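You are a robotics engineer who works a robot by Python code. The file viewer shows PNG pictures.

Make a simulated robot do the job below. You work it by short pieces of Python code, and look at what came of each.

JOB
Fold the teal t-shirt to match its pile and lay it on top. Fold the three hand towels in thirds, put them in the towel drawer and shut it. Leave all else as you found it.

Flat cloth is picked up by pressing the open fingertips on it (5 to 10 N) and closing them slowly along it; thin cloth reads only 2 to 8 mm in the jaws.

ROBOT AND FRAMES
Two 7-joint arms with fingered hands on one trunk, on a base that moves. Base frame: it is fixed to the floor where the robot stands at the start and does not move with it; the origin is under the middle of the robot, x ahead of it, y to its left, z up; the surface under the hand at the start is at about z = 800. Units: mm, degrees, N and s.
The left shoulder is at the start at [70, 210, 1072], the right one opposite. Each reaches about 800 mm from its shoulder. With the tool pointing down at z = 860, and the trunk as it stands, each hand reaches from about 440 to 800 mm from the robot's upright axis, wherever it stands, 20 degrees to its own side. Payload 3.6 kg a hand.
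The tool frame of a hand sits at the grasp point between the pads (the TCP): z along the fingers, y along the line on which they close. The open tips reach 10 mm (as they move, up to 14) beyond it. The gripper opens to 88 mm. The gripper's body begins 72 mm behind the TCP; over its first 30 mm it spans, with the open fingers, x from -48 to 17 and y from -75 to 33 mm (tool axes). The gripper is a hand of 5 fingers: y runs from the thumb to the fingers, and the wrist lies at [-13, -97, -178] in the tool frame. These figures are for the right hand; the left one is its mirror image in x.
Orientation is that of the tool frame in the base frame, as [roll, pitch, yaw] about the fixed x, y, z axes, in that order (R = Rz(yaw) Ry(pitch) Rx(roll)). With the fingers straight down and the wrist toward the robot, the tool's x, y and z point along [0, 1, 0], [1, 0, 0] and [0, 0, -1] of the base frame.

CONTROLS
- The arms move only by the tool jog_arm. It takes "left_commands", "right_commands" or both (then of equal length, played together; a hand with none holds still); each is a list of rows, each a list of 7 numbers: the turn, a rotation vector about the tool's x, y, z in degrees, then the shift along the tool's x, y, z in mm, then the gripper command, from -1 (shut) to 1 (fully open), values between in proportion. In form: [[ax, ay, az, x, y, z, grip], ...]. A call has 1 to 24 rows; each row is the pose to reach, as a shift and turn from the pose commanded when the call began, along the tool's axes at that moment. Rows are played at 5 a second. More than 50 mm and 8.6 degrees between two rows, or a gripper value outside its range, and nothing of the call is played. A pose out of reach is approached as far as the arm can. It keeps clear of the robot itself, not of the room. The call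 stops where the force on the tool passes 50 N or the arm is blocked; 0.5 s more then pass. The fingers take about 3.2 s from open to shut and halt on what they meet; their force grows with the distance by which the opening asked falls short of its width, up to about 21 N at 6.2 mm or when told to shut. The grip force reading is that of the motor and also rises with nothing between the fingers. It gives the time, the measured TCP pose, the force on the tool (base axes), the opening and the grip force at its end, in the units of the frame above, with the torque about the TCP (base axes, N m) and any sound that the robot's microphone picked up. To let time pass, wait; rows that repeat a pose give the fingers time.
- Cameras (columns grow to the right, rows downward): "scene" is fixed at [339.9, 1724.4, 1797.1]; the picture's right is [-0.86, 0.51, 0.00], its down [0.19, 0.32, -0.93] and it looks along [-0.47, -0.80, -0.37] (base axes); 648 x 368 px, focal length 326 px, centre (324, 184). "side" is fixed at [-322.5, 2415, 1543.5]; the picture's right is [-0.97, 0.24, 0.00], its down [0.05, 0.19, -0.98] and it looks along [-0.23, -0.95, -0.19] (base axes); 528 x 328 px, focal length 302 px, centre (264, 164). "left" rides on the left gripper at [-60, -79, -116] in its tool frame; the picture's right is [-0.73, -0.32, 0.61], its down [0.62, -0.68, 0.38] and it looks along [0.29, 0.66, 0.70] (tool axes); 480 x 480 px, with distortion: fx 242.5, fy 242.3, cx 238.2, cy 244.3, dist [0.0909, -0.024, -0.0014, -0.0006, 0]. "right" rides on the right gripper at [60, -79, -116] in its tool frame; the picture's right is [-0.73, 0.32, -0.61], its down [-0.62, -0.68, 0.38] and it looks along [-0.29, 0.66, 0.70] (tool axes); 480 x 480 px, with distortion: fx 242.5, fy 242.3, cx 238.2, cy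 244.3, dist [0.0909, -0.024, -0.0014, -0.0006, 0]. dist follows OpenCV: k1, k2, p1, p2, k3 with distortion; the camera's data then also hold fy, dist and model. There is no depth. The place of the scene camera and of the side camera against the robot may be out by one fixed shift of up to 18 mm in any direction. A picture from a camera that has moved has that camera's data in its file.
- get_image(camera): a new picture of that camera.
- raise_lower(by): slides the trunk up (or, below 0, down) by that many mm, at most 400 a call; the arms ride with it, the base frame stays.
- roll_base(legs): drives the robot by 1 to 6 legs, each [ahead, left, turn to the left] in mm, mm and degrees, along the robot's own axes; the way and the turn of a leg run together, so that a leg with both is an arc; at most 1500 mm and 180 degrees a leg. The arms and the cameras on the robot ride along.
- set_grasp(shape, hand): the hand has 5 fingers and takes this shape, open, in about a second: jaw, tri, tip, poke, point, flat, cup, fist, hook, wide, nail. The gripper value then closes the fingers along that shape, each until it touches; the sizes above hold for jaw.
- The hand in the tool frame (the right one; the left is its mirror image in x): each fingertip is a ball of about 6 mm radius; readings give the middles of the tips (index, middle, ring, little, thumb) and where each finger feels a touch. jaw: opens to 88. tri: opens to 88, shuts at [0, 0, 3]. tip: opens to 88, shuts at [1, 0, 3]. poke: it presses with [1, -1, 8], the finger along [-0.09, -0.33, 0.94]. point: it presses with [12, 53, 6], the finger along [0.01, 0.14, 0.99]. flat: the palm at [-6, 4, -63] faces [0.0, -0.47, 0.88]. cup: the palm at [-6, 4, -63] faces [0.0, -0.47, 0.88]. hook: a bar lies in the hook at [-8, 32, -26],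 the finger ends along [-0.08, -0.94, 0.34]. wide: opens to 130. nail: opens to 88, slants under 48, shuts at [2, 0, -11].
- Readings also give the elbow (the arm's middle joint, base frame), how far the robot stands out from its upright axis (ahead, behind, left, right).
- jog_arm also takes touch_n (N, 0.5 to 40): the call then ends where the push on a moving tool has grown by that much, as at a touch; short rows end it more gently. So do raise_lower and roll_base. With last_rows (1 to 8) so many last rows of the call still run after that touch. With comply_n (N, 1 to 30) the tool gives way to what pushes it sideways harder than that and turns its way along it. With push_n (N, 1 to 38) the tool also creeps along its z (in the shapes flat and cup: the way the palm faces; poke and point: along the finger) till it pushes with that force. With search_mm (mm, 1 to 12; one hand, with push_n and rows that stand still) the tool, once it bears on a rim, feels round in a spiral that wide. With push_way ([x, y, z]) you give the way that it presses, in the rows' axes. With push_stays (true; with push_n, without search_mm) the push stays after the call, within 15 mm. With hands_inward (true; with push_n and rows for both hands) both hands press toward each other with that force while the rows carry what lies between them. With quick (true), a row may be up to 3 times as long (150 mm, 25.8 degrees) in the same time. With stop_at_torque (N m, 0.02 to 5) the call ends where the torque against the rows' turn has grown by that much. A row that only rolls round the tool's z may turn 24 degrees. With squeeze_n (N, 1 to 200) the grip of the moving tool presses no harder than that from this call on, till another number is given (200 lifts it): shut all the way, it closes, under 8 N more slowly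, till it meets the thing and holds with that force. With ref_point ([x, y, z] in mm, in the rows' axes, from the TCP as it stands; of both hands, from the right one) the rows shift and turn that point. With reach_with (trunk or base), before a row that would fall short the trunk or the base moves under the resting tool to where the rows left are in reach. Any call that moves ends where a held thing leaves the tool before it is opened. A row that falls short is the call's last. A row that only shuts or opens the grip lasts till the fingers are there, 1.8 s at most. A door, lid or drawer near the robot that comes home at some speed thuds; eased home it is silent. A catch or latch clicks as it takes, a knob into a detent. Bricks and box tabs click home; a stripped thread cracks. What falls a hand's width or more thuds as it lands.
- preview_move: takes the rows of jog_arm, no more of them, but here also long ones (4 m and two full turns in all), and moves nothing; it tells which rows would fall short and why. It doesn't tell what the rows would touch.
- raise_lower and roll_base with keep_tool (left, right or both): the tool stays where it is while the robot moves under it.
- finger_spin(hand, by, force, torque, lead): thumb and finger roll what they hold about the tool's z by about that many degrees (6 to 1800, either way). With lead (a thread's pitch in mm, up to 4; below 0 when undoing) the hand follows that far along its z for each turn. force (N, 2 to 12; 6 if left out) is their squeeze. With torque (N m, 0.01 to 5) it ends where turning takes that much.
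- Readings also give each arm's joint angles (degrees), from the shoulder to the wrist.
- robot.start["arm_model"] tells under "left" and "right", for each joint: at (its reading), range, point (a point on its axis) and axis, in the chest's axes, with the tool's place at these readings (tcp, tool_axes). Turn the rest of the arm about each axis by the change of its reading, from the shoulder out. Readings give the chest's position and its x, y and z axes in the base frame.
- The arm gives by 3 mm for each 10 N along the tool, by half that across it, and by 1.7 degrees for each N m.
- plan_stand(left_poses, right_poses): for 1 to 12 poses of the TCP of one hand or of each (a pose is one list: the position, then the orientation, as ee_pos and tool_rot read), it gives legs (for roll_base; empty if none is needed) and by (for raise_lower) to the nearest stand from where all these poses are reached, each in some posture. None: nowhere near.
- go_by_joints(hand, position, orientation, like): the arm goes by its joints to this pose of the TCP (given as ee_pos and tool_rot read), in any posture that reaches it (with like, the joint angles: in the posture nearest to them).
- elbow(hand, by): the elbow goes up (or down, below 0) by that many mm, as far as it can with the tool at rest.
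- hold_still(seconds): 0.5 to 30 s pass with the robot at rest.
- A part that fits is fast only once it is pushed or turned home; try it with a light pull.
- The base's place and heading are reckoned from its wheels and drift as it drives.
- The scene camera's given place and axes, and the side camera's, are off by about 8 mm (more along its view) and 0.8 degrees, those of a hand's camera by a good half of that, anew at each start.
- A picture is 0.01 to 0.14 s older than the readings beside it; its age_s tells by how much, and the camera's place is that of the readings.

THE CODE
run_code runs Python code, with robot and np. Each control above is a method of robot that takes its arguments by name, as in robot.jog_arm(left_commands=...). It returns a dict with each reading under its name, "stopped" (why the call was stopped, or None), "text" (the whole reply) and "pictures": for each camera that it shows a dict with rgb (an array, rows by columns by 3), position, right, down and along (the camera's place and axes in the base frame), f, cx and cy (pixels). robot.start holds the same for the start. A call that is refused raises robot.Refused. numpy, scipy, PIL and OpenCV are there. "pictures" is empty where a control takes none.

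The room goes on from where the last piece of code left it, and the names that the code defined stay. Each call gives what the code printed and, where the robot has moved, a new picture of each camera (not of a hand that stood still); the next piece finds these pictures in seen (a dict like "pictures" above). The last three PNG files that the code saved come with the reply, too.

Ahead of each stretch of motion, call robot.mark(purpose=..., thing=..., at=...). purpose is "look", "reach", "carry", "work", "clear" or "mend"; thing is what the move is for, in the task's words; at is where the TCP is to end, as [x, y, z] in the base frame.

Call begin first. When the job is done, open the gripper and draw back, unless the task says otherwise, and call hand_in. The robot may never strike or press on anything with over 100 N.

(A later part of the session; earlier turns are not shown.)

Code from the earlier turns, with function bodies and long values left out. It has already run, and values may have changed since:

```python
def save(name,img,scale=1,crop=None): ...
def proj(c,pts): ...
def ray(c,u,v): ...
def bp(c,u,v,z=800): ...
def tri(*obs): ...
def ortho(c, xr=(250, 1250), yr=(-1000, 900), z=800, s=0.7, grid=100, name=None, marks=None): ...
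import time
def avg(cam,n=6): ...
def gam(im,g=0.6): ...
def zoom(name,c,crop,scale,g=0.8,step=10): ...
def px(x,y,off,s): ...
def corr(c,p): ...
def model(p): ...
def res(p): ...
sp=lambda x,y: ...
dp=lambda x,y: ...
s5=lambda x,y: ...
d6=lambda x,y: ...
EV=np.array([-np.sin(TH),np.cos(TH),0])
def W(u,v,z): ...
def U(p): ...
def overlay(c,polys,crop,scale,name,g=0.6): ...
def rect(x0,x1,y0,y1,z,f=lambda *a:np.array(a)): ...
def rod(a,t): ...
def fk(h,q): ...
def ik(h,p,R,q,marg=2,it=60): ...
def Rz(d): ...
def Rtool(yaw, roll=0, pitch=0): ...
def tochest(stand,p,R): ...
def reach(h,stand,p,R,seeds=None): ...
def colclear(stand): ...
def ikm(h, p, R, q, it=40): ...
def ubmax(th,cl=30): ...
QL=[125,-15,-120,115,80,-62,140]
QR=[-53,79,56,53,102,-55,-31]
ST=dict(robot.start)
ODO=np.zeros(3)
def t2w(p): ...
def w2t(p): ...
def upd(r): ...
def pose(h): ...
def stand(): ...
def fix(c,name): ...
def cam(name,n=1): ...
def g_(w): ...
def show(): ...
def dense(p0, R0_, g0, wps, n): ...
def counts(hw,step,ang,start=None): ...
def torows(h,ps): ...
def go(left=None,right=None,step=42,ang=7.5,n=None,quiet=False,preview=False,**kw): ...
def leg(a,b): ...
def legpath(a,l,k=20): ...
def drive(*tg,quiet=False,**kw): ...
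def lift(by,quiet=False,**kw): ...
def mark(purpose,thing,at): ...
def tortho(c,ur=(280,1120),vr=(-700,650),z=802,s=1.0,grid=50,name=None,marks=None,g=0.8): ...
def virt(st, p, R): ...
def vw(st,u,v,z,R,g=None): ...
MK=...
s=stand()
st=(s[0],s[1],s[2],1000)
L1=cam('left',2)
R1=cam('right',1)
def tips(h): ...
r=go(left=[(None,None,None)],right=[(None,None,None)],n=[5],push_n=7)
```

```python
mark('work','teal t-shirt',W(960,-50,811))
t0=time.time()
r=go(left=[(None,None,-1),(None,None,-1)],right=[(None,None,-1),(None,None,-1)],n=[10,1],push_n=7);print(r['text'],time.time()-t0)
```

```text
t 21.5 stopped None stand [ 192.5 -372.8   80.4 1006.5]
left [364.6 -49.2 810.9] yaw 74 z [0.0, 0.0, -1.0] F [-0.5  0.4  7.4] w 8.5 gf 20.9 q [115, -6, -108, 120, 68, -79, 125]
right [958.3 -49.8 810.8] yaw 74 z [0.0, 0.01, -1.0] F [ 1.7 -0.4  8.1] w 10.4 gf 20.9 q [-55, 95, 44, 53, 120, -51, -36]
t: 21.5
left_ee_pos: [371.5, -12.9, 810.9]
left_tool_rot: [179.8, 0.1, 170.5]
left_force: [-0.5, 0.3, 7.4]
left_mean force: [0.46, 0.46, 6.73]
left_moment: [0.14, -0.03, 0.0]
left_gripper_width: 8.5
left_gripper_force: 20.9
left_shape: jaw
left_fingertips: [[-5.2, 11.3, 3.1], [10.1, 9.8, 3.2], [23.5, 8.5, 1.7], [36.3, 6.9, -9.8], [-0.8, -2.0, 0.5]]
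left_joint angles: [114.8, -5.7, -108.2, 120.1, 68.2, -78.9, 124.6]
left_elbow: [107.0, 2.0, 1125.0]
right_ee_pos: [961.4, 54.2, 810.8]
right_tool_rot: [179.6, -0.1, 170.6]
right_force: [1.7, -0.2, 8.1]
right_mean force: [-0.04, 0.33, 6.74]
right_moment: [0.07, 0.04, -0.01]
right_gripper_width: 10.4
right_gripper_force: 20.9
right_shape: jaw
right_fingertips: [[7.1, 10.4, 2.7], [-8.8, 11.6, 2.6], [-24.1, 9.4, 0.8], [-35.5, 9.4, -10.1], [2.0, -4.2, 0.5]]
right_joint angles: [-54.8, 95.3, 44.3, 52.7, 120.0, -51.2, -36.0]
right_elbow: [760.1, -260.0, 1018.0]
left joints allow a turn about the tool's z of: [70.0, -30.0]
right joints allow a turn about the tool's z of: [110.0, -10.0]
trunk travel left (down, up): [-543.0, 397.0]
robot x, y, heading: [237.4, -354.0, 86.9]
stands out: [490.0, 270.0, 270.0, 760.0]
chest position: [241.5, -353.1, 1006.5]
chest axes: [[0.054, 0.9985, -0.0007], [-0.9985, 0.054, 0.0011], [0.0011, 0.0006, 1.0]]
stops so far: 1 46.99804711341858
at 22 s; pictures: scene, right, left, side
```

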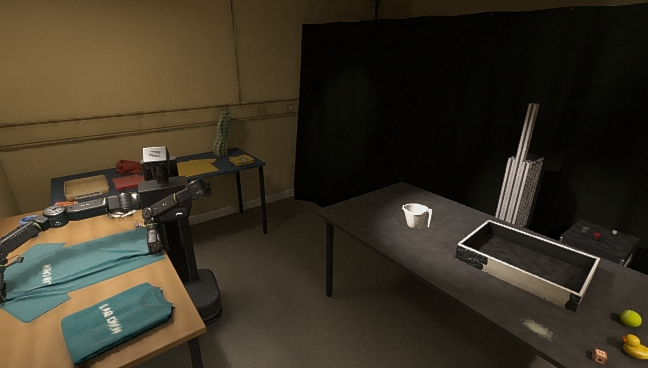

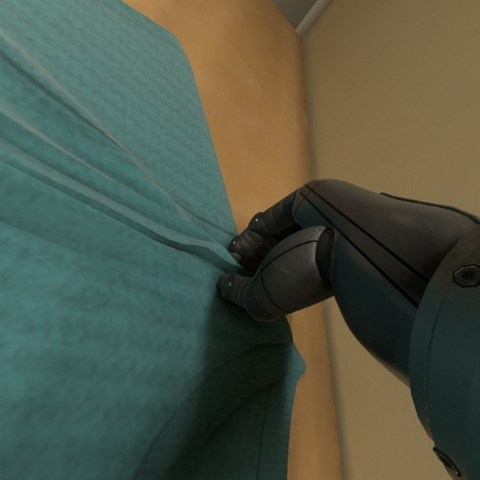

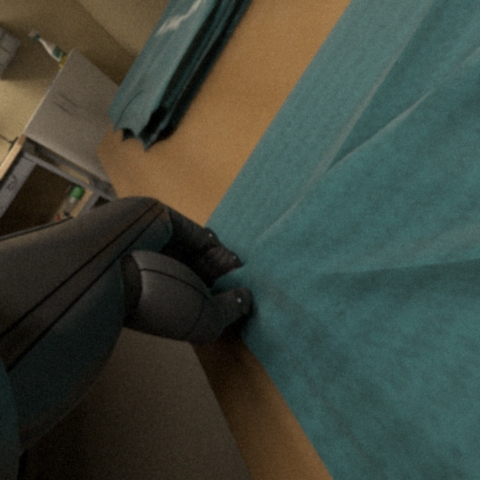

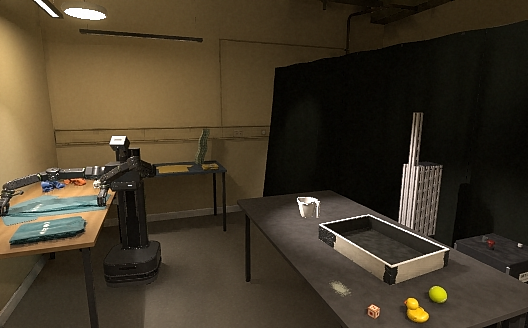

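```python
mark('work','teal t-shirt',W(960,-50,960))
t0=time.time()
r=go(left=[(W(365,-49,835),None,None),(W(362,-49,950),None,None)],right=[(W(959,-50,835),None,None),(W(960,-50,950),None,None)],n=[2,4]);print(time.time()-t0)
def look(crop_s=(0,150,230,368),crop_d=(0,110,180,270),g=0.7):
    global Sn,Dn
    Sn=cam('scene',2);Dn=cam('side',2)
    zoom('a.png',Sn,crop_s,min(1400//(crop_s[2]-crop_s[0]),1100//(crop_s[3]-crop_s[1])),g);zoom('b.png',Dn,crop_d,min(1400//(crop_d[2]-crop_d[0]),1100//(crop_d[3]-crop_d[1])),g)
look()
```

```text
t 23.6 stopped None stand [ 192.5 -372.8   80.4 1006.5]
left [363.7 -48.4 947.1] yaw 74 z [-0.0, -0.0, -1.0] F [ 1.1  0.4 -0.9] w 6.0 gf 20.4 q [138, 1, -101, 116, 94, -72, 109]
right [960.1 -48.7 945.3] yaw 74 z [-0.0, 0.0, -1.0] F [-1.   0.  -0.7] w 9.3 gf 20.9 q [-40, 102, 50, 45, 108, -71, -32]
15.254240274429321
at 24 s; pictures: scene, right, left, side, a.png, b.png
```

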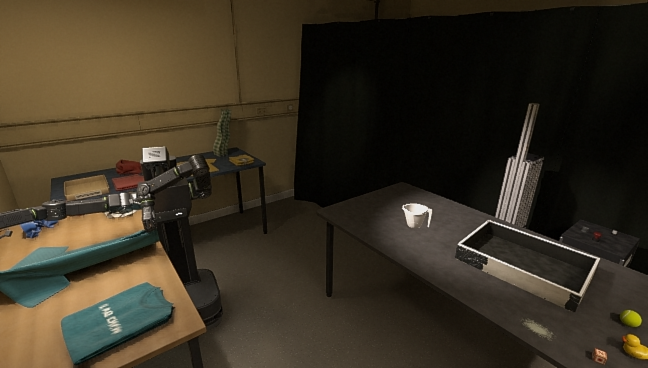

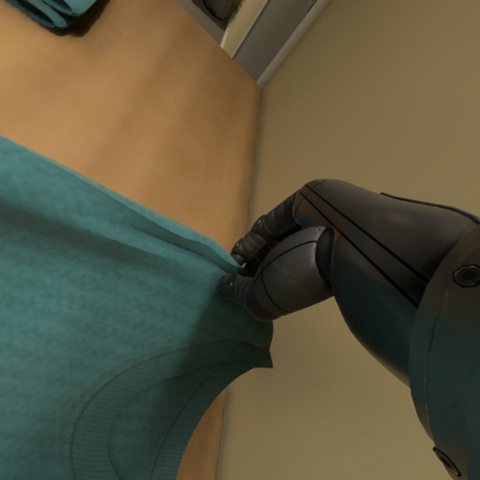

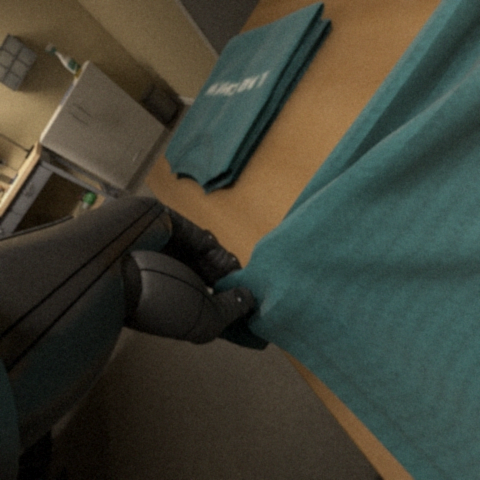

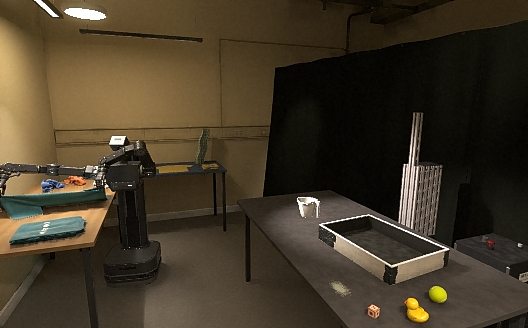

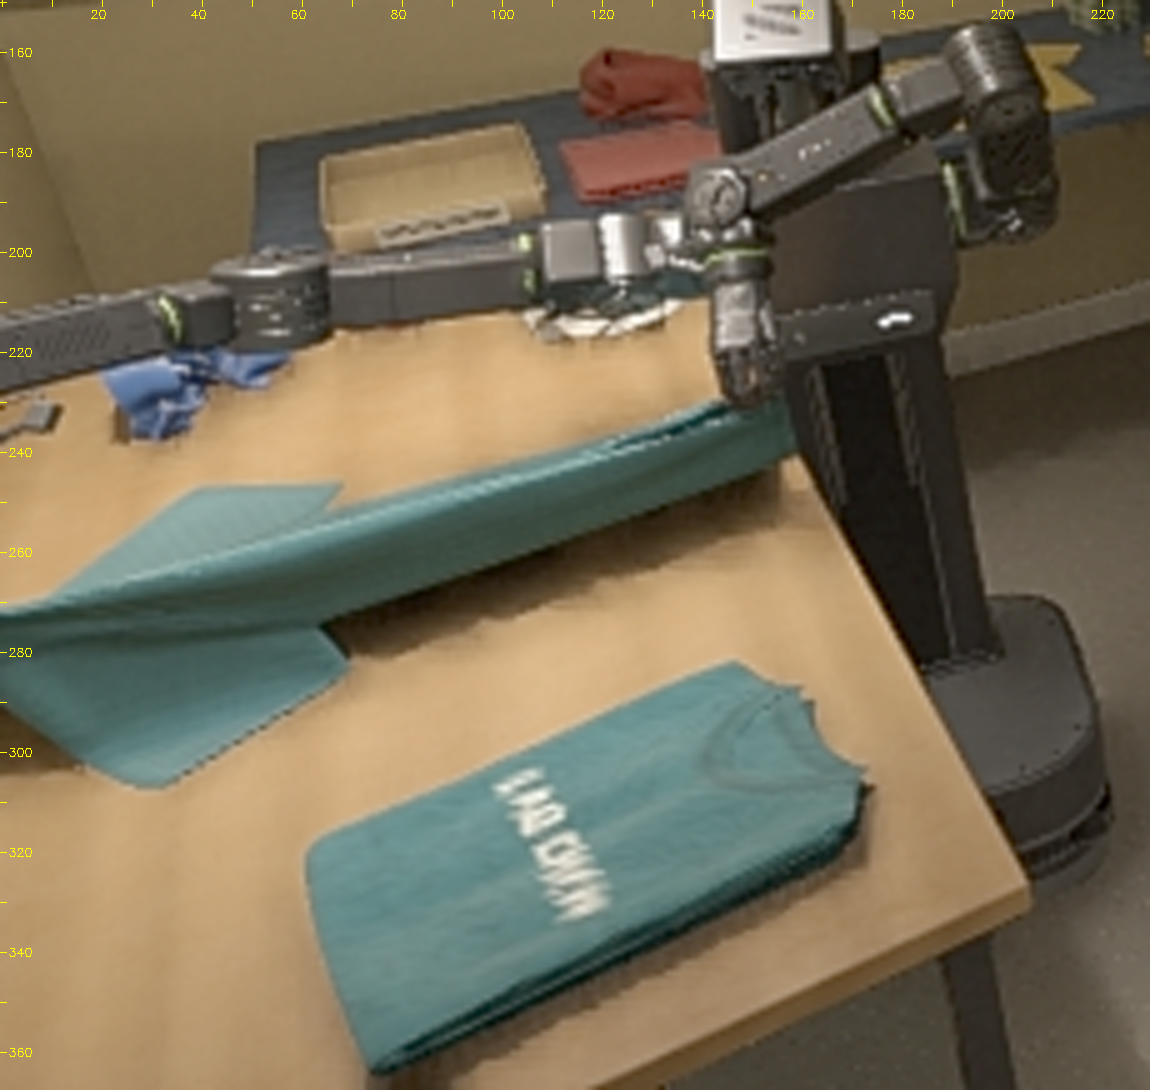

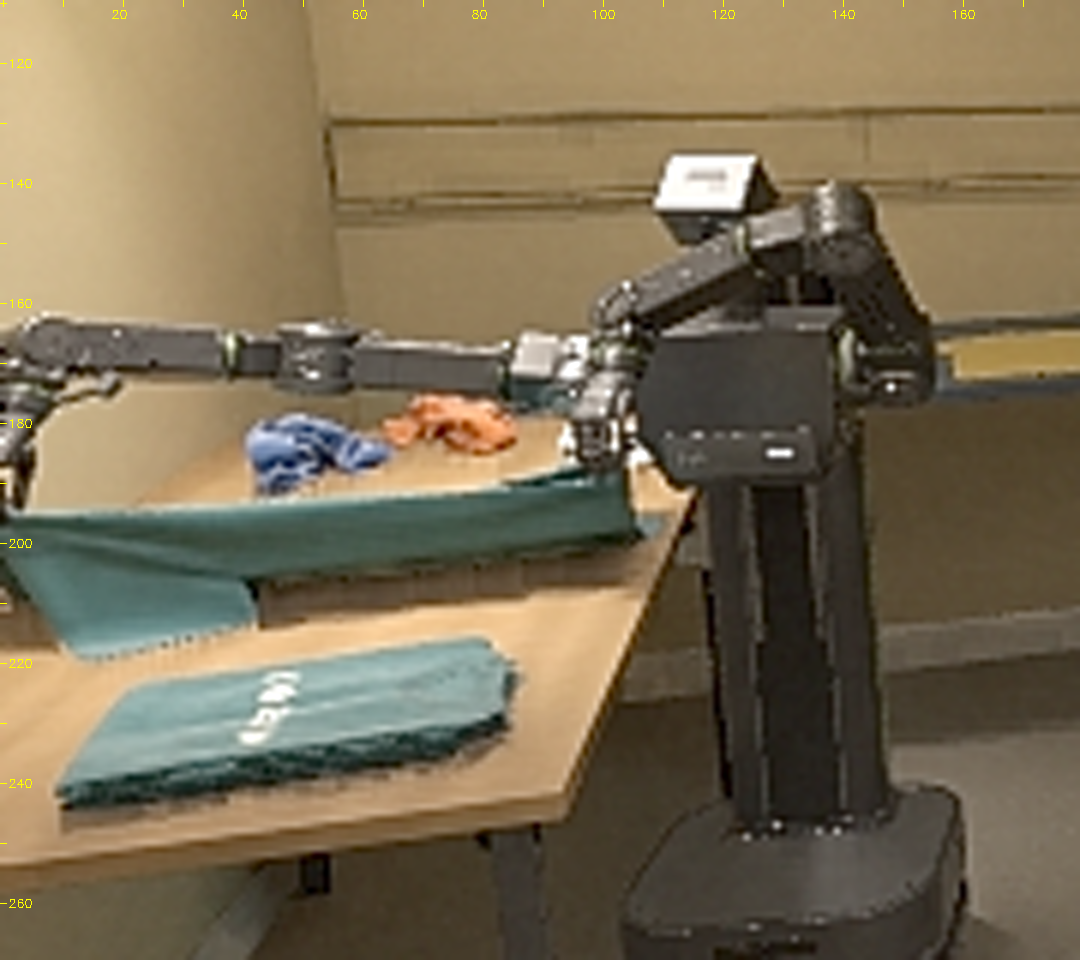

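```python
mark('work','teal t-shirt',W(960,220,1340))
t0=time.time()
r=lift(385)
s=stand()
if not r['stopped']: r=drive((s[0]-2,s[1]+275,s[2]))
print(time.time()-t0)
look((0,100,230,368),(0,70,180,270))
```

```text
t 29.6 stopped None stand [ 192.5 -372.8   80.4 1391.3]
left [ 363.3  -47.9 1331.1] yaw 74 z [0.0, 0.0, -1.0] F [ 1.3 -0.1 -1.5] w 6.0 gf 21.0 q [138, 1, -101, 116, 94, -72, 109]
right [ 960.7  -48.5 1329.4] yaw 74 z [-0.0, 0.0, -1.0] F [-1.   0.4 -0.7] w 9.2 gf 21.0 q [-36, 102, 45, 46, 110, -70, -32]
t 32.4 stopped None stand [ 188.1 -104.8   80.5 1391.3]
left [ 359.9  223.7 1331. ] yaw 74 z [-0.0, -0.0, -1.0] F [ 1.3 -0.2 -0.6] w 6.0 gf 20.7 q [138, 1, -101, 116, 94, -72, 109]
right [ 957.4  224.2 1329.7] yaw 74 z [-0.0, -0.0, -1.0] F [-1.3 -0.1 -0.6] w 9.2 gf 20.7 q [-37, 102, 45, 45, 110, -70, -32]
41.81562519073486
at 33 s; pictures: scene, right, left, side, a.png, b.png
```

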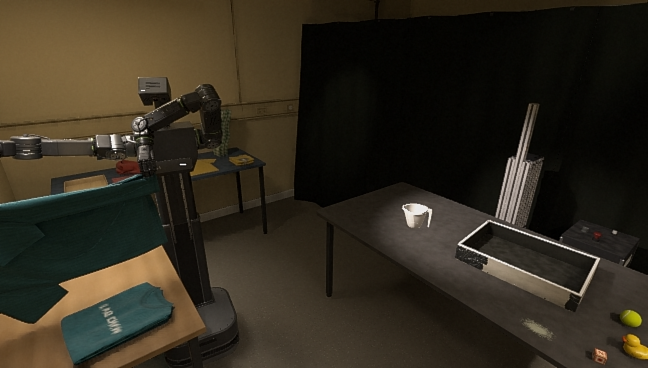

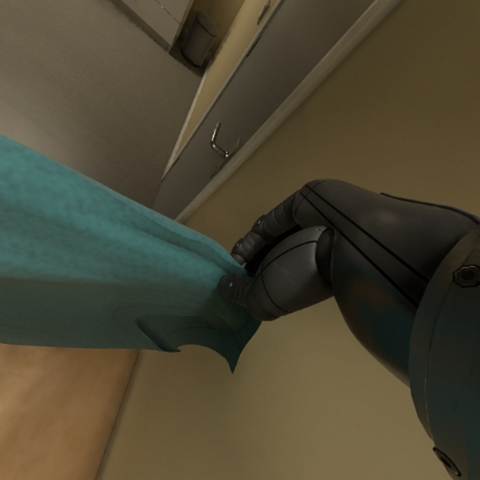

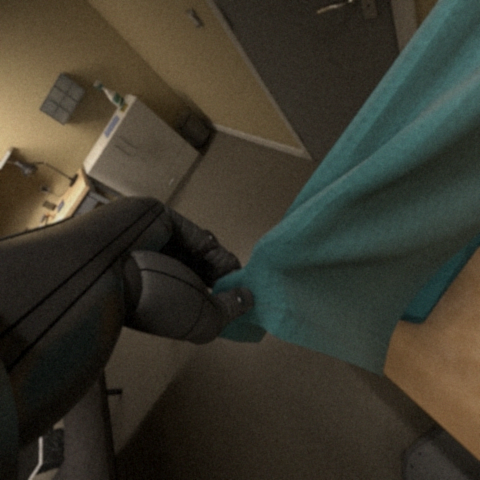

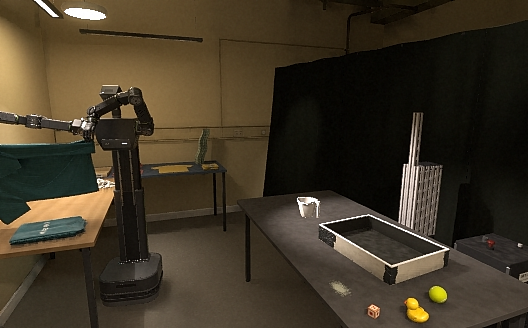

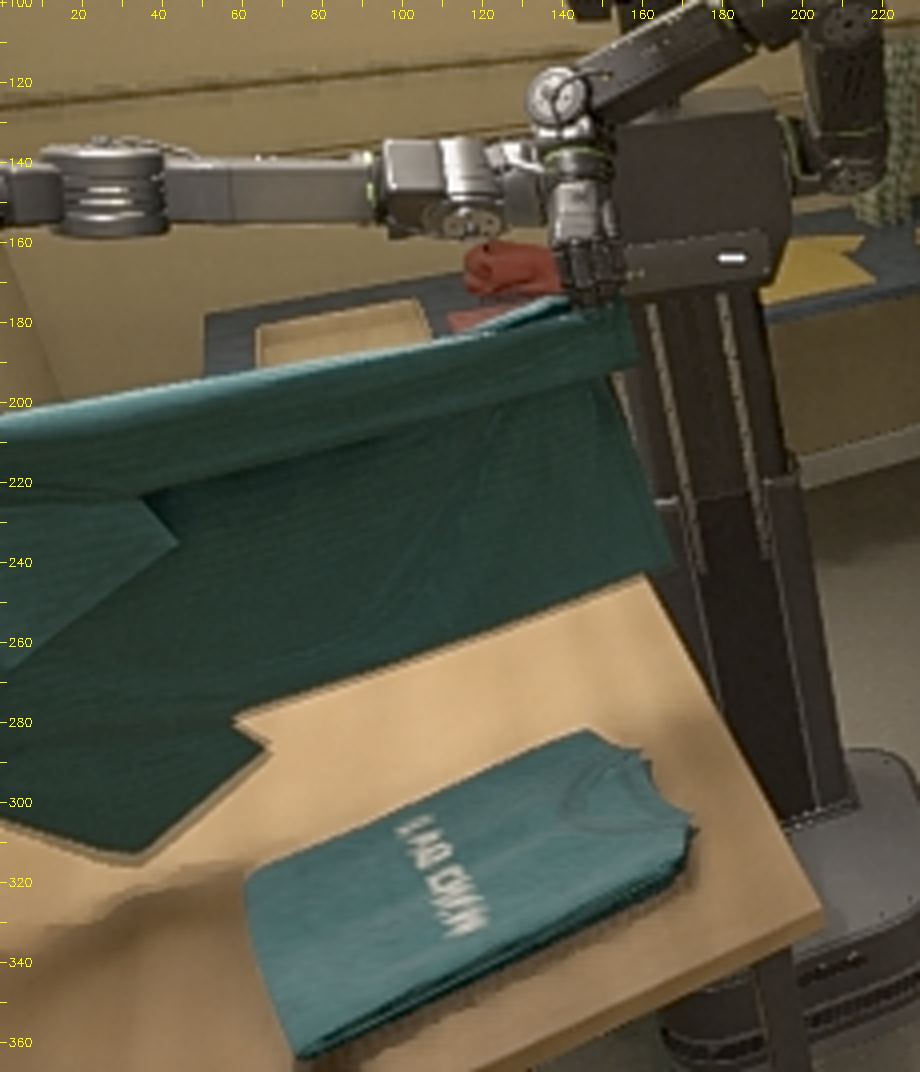

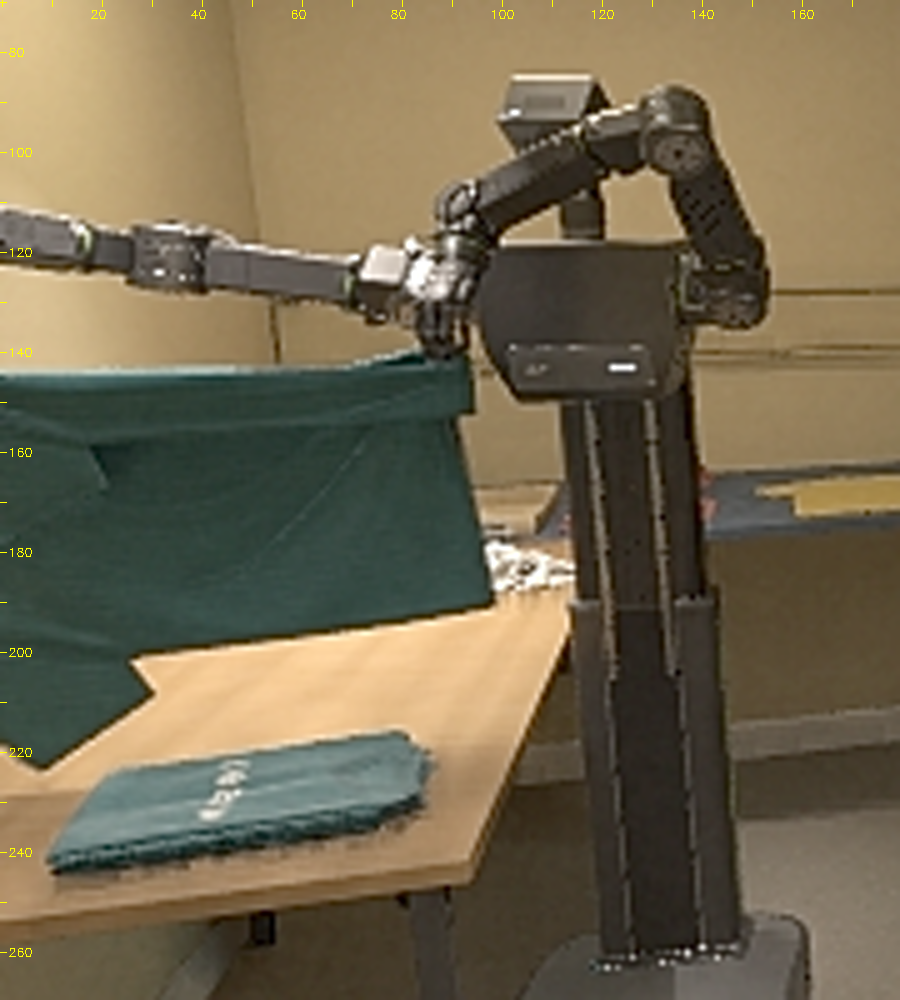

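```python
def bpv(c,x,y,v):
    d=ray(c,x,y);return U(c['position']+d*(v-c['position']@EV)/(d@EV))
s4=lambda x,y:px(x,y,(0,100),4); d5=lambda x,y:px(x,y,(0,70),5)
for n,a,b in[('sleeve tip',(135,853),(42,768)),('low',(265,747),(155,692)),('pit',(233,718),(130,657)),('hem',(673,568),(494,605)),('flap hem',(637,362),(473,412)),('flap pit',(145,497),(92,447)),('flap low',(178,545),(108,490))]:
    q,e=tri((Sn,*s4(*a)),(Dn,*d5(*b)));print(n,U(q),round(e[0],1),bpv(Sn,*s4(*a),228),bpv(Dn,*d5(*b),228))
print('top mid',bpv(Dn,*d5(150,368),228))
pl,_=pose('left');pr,_=pose('right')
for dv,dz in[(-40,-130),(-60,-150),(-80,-150)]:
    go(left=[(pl+W(0,dv,dz),None,None)],right=[(pr+W(0,dv,dz),None,None)],preview=True)
```

```text
sleeve tip [853.5 166.4 820.5] 11.6 [830.8 228.  868.8] [839.8 228.  833.3]
low [723.7 184.6 907.4] 4.6 [714.5 228.  936.8] [712.9 228.  916.8]
pit [736.7 205.  962.1] 5.0 [729.5 228.  978.9] [733.  228.  964.9]
hem [326.7 221.7 992.1] 1.6 [326.6 228.  996.9] [326.8 228.  992.4]
flap hem [ 323.8  244.8 1255.3] 0.9 [ 320.8  228.  1249.7] [ 327.2  228.  1252.4]
flap pit [ 729.3  255.1 1234.3] 0.7 [ 733.6  228.  1223.1] [ 738.4  228.  1230.8]
flap low [ 720.1  254.  1181.3] 0.2 [ 723.7  228.  1169.9] [ 729.1  228.  1177. ]
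top mid [ 668.5  228.  1324.1]
4 every row is in reach
left fingertips at the last pose, as now bent (base frame): [[346.0, 225.0, 1197.0], [333.0, 226.0, 1198.0], [318.0, 225.0, 1200.0], [306.0, 226.0, 1211.0], [341.0, 212.0, 1201.0]]
right fingertips at the last pose, as now bent (base frame): [[931.0, 296.0, 1197.0], [945.0, 293.0, 1198.0], [958.0, 288.0, 1200.0], [970.0, 285.0, 1210.0], [932.0, 281.0, 1200.0]]
4 every row is in reach
left fingertips at the last pose, as now bent (base frame): [[348.0, 206.0, 1177.0], [335.0, 206.0, 1178.0], [321.0, 205.0, 1180.0], [309.0, 206.0, 1191.0], [344.0, 192.0, 1181.0]]
right fingertips at the last pose, as now bent (base frame): [[934.0, 277.0, 1177.0], [947.0, 273.0, 1178.0], [961.0, 268.0, 1180.0], [972.0, 265.0, 1190.0], [934.0, 261.0, 1180.0]]
5 every row is in reach
left fingertips at the last pose, as now bent (base frame): [[350.0, 186.0, 1177.0], [337.0, 186.0, 1178.0], [323.0, 185.0, 1180.0], [311.0, 186.0, 1191.0], [346.0, 172.0, 1181.0]]
right fingertips at the last pose, as now bent (base frame): [[936.0, 257.0, 1177.0], [949.0, 254.0, 1178.0], [963.0, 248.0, 1180.0], [974.0, 245.0, 1190.0], [936.0, 242.0, 1180.0]]
at 35 s; pictures: scene, side
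```

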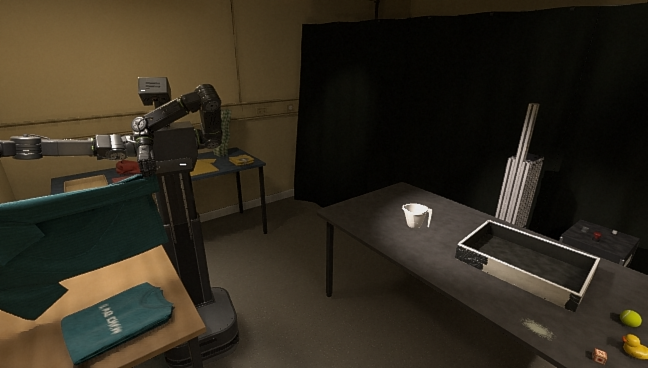

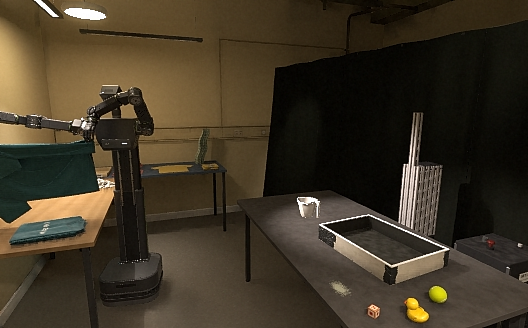

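```python
mark('work','teal t-shirt',W(965,-260,825))
t0=time.time()
pl,_=pose('left');pr,_=pose('right')
go(left=[(pl+W(3,0,-28),None,None),(pl+W(8,-45,-85),None,None)],right=[(pr+W(3,0,-28),None,None),(pr+W(8,-45,-85),None,None)],n=[1,4],quiet=True)
s=stand();drive((s[0],s[1]-85,s[2]),quiet=True)
lift(-160,quiet=True)
s=stand();drive((s[0],s[1]-170,s[2]))
print(time.time()-t0)
look((0,100,230,368),(0,70,180,270))
```

```text
t 44.3 stopped None stand [ 191.2 -362.1   80.5 1231. ]
left [ 369.7  -81.2 1086.4] yaw 74 z [-0.0, -0.0, -1.0] F [ 1.6  0.1 -0.9] w 6.0 gf 20.7 q [127, -9, -101, 122, 82, -77, 127]
right [ 966.3  -80.7 1084.8] yaw 74 z [0.0, 0.0, -1.0] F [-1.   0.  -0.5] w 9.2 gf 21.1 q [-34, 88, 46, 55, 102, -66, -33]
52.24529838562012
at 45 s; pictures: scene, right, left, side, a.png, b.png
```

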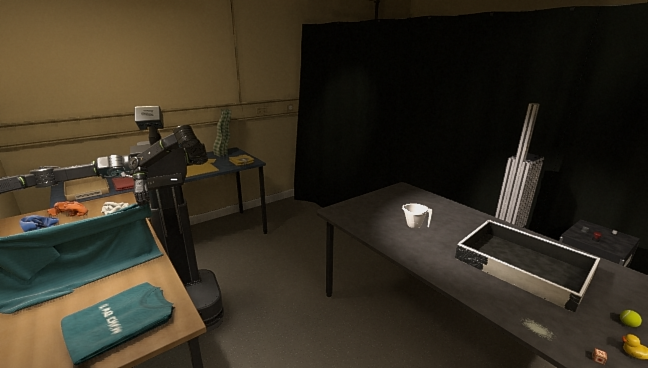

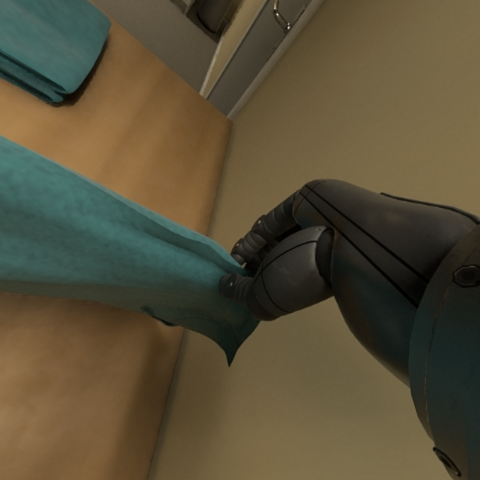

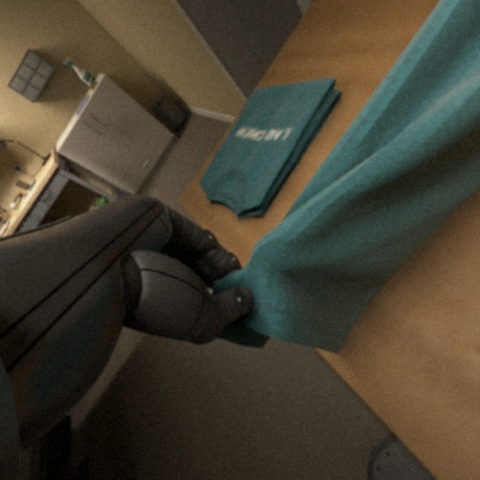

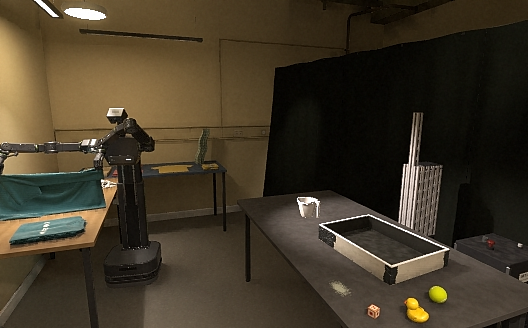

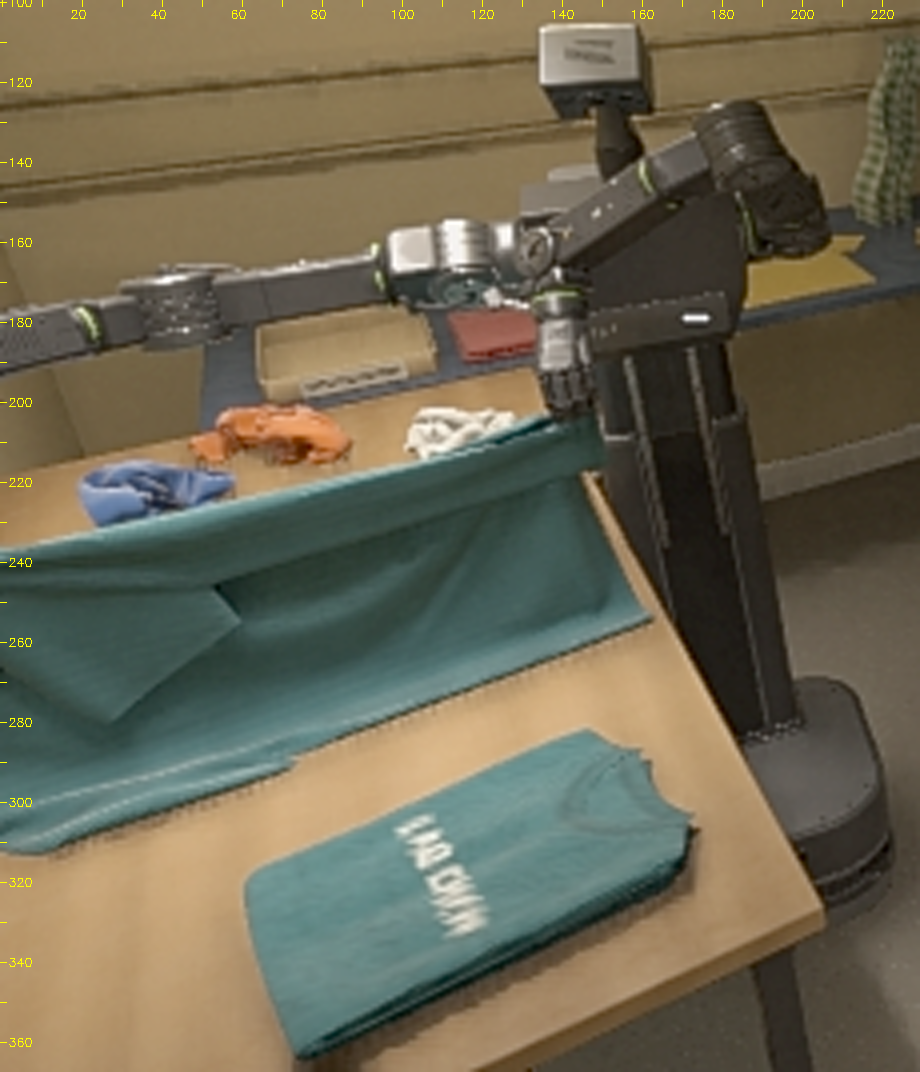

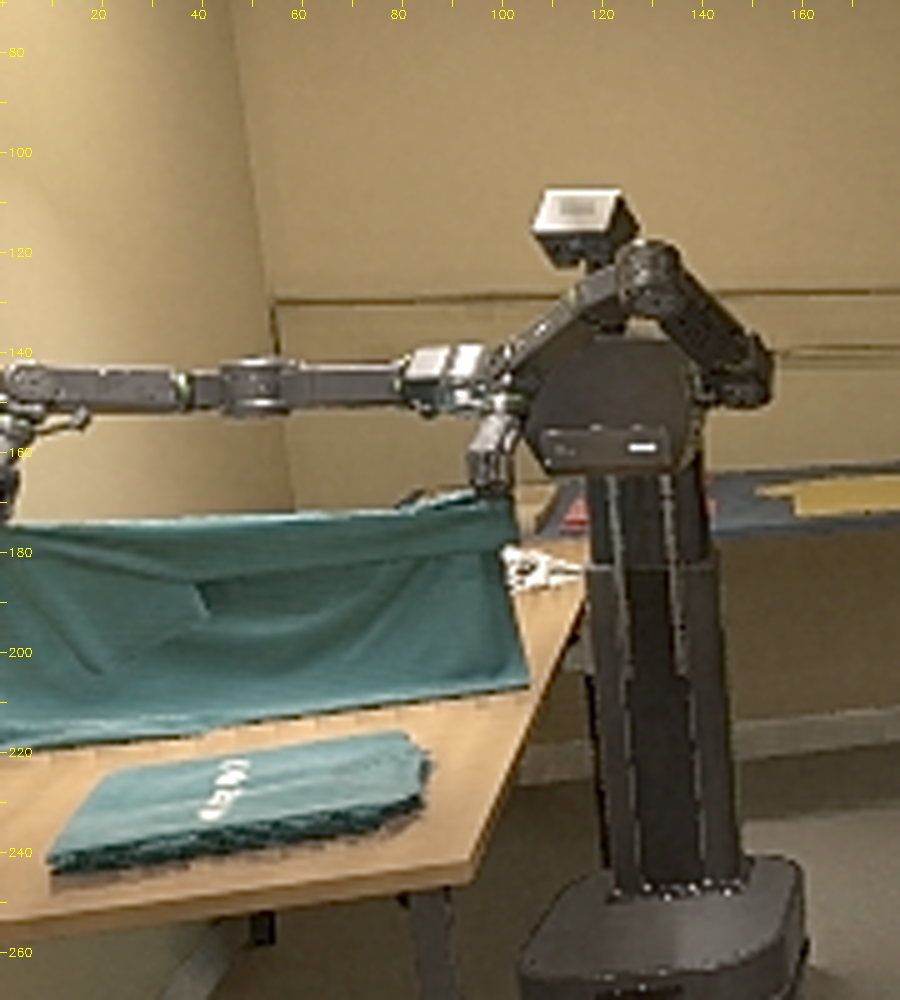

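```python
tortho(Sn,vr=(-400,400),s=1.3,name='a.png');zoom('b.png',Sn,(0,255,120,335),11)
```

```text
at 45 s; pictures: a.png, b.png
```

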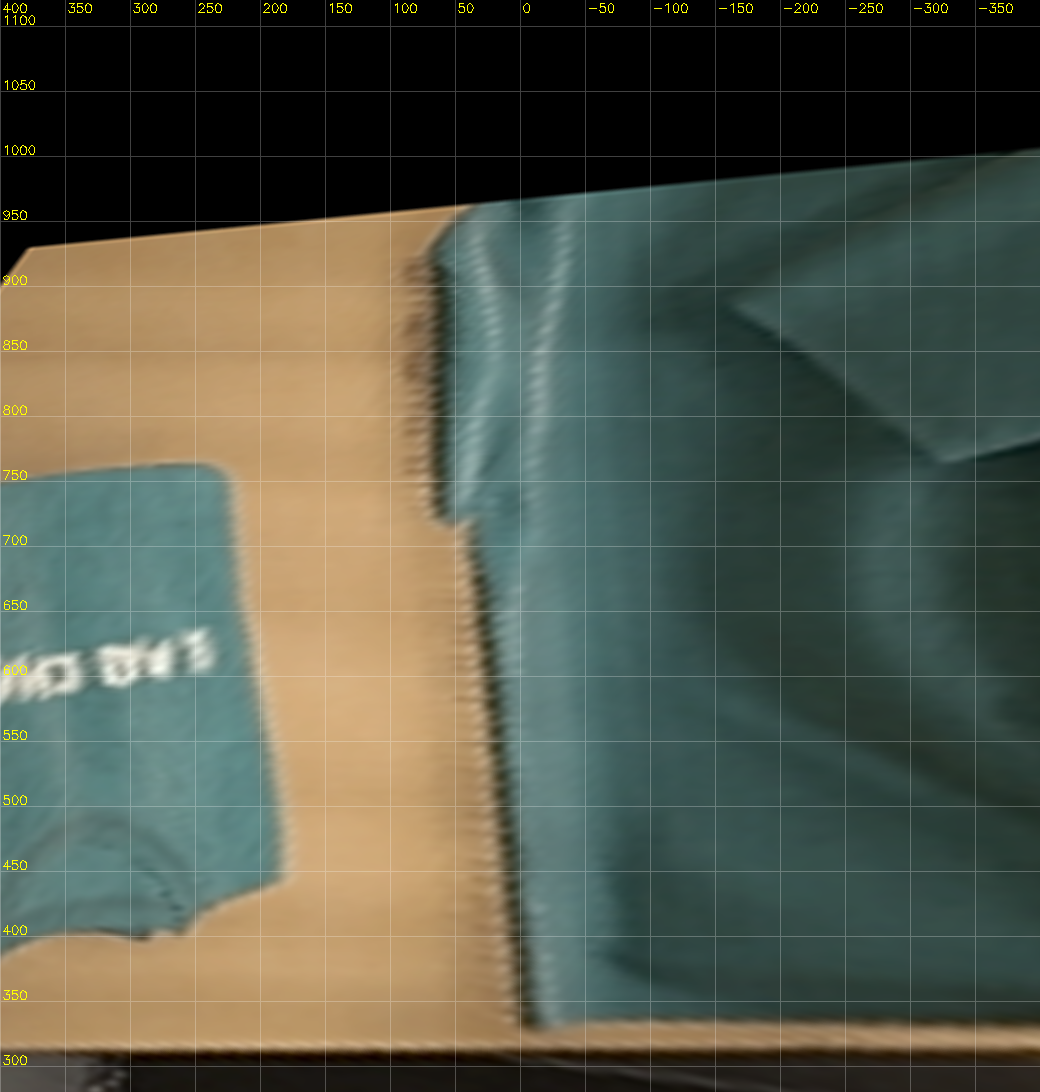

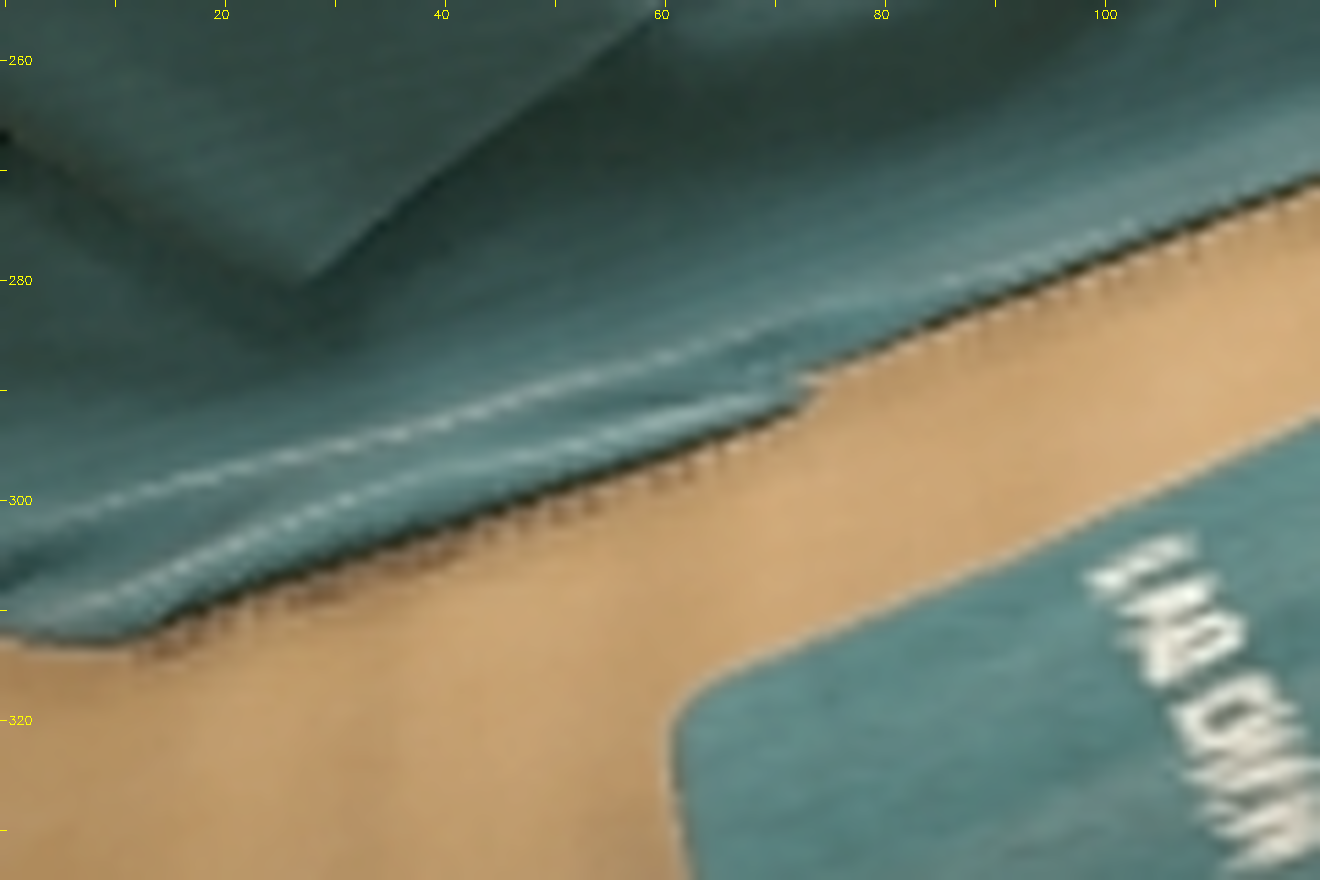

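```python
pl,_=pose('left');pr,_=pose('right')
r=go(left=[(pl+W(26,-45,-100),None,None)],right=[(pr+W(24,-45,-100),None,None)],preview=True)
s=stand();print(colclear((s[0]-26,s[1]-220,s[2],0)))
if 'every row' in r['text']:
    lift(-165,quiet=True)
    s=stand();drive((s[0]-26,s[1]-220,s[2]))
    look((0,100,230,368),(0,70,180,270));tortho(Sn,vr=(-600,300),s=1.2,name='c.png');
```

```text
3 left hand would fall short: row 3 (row 3: the arm would meet the robot's body; short by 25.0 mm and 0.0 degrees; the last pose is in reach with the trunk moved by -100.0 mm; with reach_with the robot looks for a place from which the rows are in reach)
left fingertips at the last pose, as now bent (base frame): [[417.0, -76.0, 982.0], [404.0, -76.0, 983.0], [389.0, -76.0, 985.0], [377.0, -75.0, 996.0], [413.0, -89.0, 986.0]]
right fingertips at the last pose, as now bent (base frame): [[1000.0, -6.0, 982.0], [1013.0, -10.0, 983.0], [1027.0, -15.0, 985.0], [1038.0, -18.0, 995.0], [1000.0, -22.0, 985.0]]
(88, 55)
at 46 s; pictures: scene, side
```

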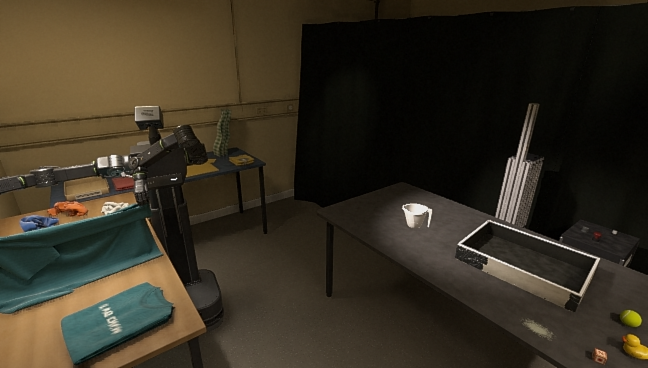

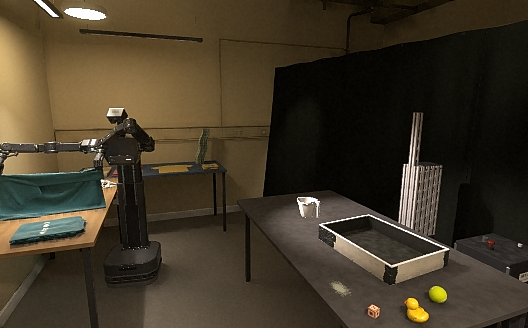

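```python
r=go(left=[(pl+W(26,-40,-40),None,None)],right=[(pr+W(24,-40,-40),None,None)],preview=True)
if 'every row' in r['text']:
    lift(-160,quiet=True)
    s=stand();drive((s[0]-26,s[1]-215,s[2]))
    look((0,100,230,368),(0,70,180,270));tortho(Sn,vr=(-600,300),s=1.2,name='c.png');
```

```text
2 left hand would fall short: row 2 (row 2: the arm would meet the robot's body; short by 8.0 mm and 0.0 degrees; the last pose is in reach with the trunk moved by -50.0 mm; with reach_with the robot looks for a place from which the rows are in reach)
left fingertips at the last pose, as now bent (base frame): [[416.0, -71.0, 1042.0], [403.0, -71.0, 1043.0], [389.0, -72.0, 1045.0], [377.0, -71.0, 1056.0], [412.0, -85.0, 1046.0]]
right fingertips at the last pose, as now bent (base frame): [[999.0, -1.0, 1042.0], [1013.0, -5.0, 1043.0], [1026.0, -10.0, 1045.0], [1038.0, -13.0, 1055.0], [1000.0, -17.0, 1045.0]]
at 46 s; pictures: scene, side
```

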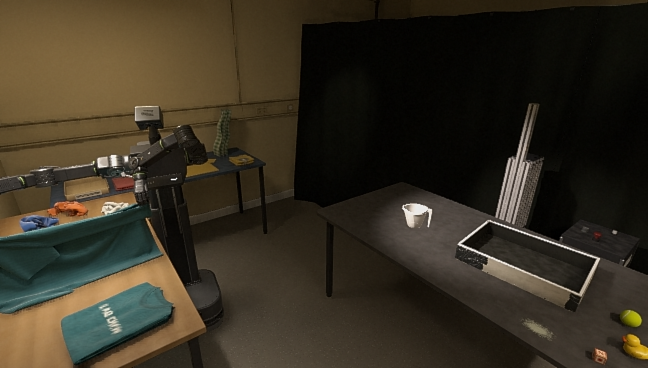

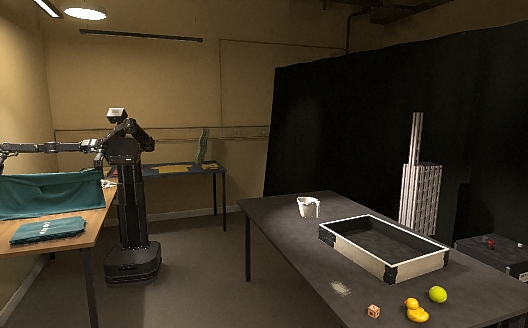

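```python
r=go(left=[(pl+W(24,-28,-35),Rtool(70),None)],right=[(pr+W(22,-28,-35),None,None)],preview=True)
if 'every row' in r['text']:
    lift(-165,quiet=True)
    s=stand();drive((s[0]-26,s[1]-220,s[2]))
    look((0,100,230,368),(0,70,180,270));tortho(Sn,vr=(-600,300),s=1.2,name='c.png');
```

```text
2 every row is in reach
left fingertips at the last pose, as now bent (base frame): [[414.0, -60.0, 1047.0], [400.0, -59.0, 1048.0], [386.0, -58.0, 1050.0], [374.0, -57.0, 1061.0], [408.0, -73.0, 1051.0]]
right fingertips at the last pose, as now bent (base frame): [[996.0, 10.0, 1047.0], [1009.0, 7.0, 1048.0], [1023.0, 2.0, 1050.0], [1034.0, -1.0, 1060.0], [996.0, -5.0, 1050.0]]
t 55.1 stopped stopped in leg 1: the robot was blocked (no touch is felt but through what it carries); the commanded pose is now the measured one stand [ 171.  -529.4   80.2 1066.2]
left [ 350.  -249.2  921.7] yaw 74 z [-0.0, -0.0, -1.0] F [ 1.9  0.3 -0.9] w 6.0 gf 21.2 q [127, -9, -101, 122, 82, -77, 127]
right [ 946.2 -251.5  919.8] yaw 74 z [-0.0, 0.0, -1.0] F [-0.8  0.2 -0.4] w 9.2 gf 20.9 q [-32, 88, 44, 55, 101, -66, -33]
at 55 s; pictures: scene, right, left, side, a.png, b.png, c.png
```

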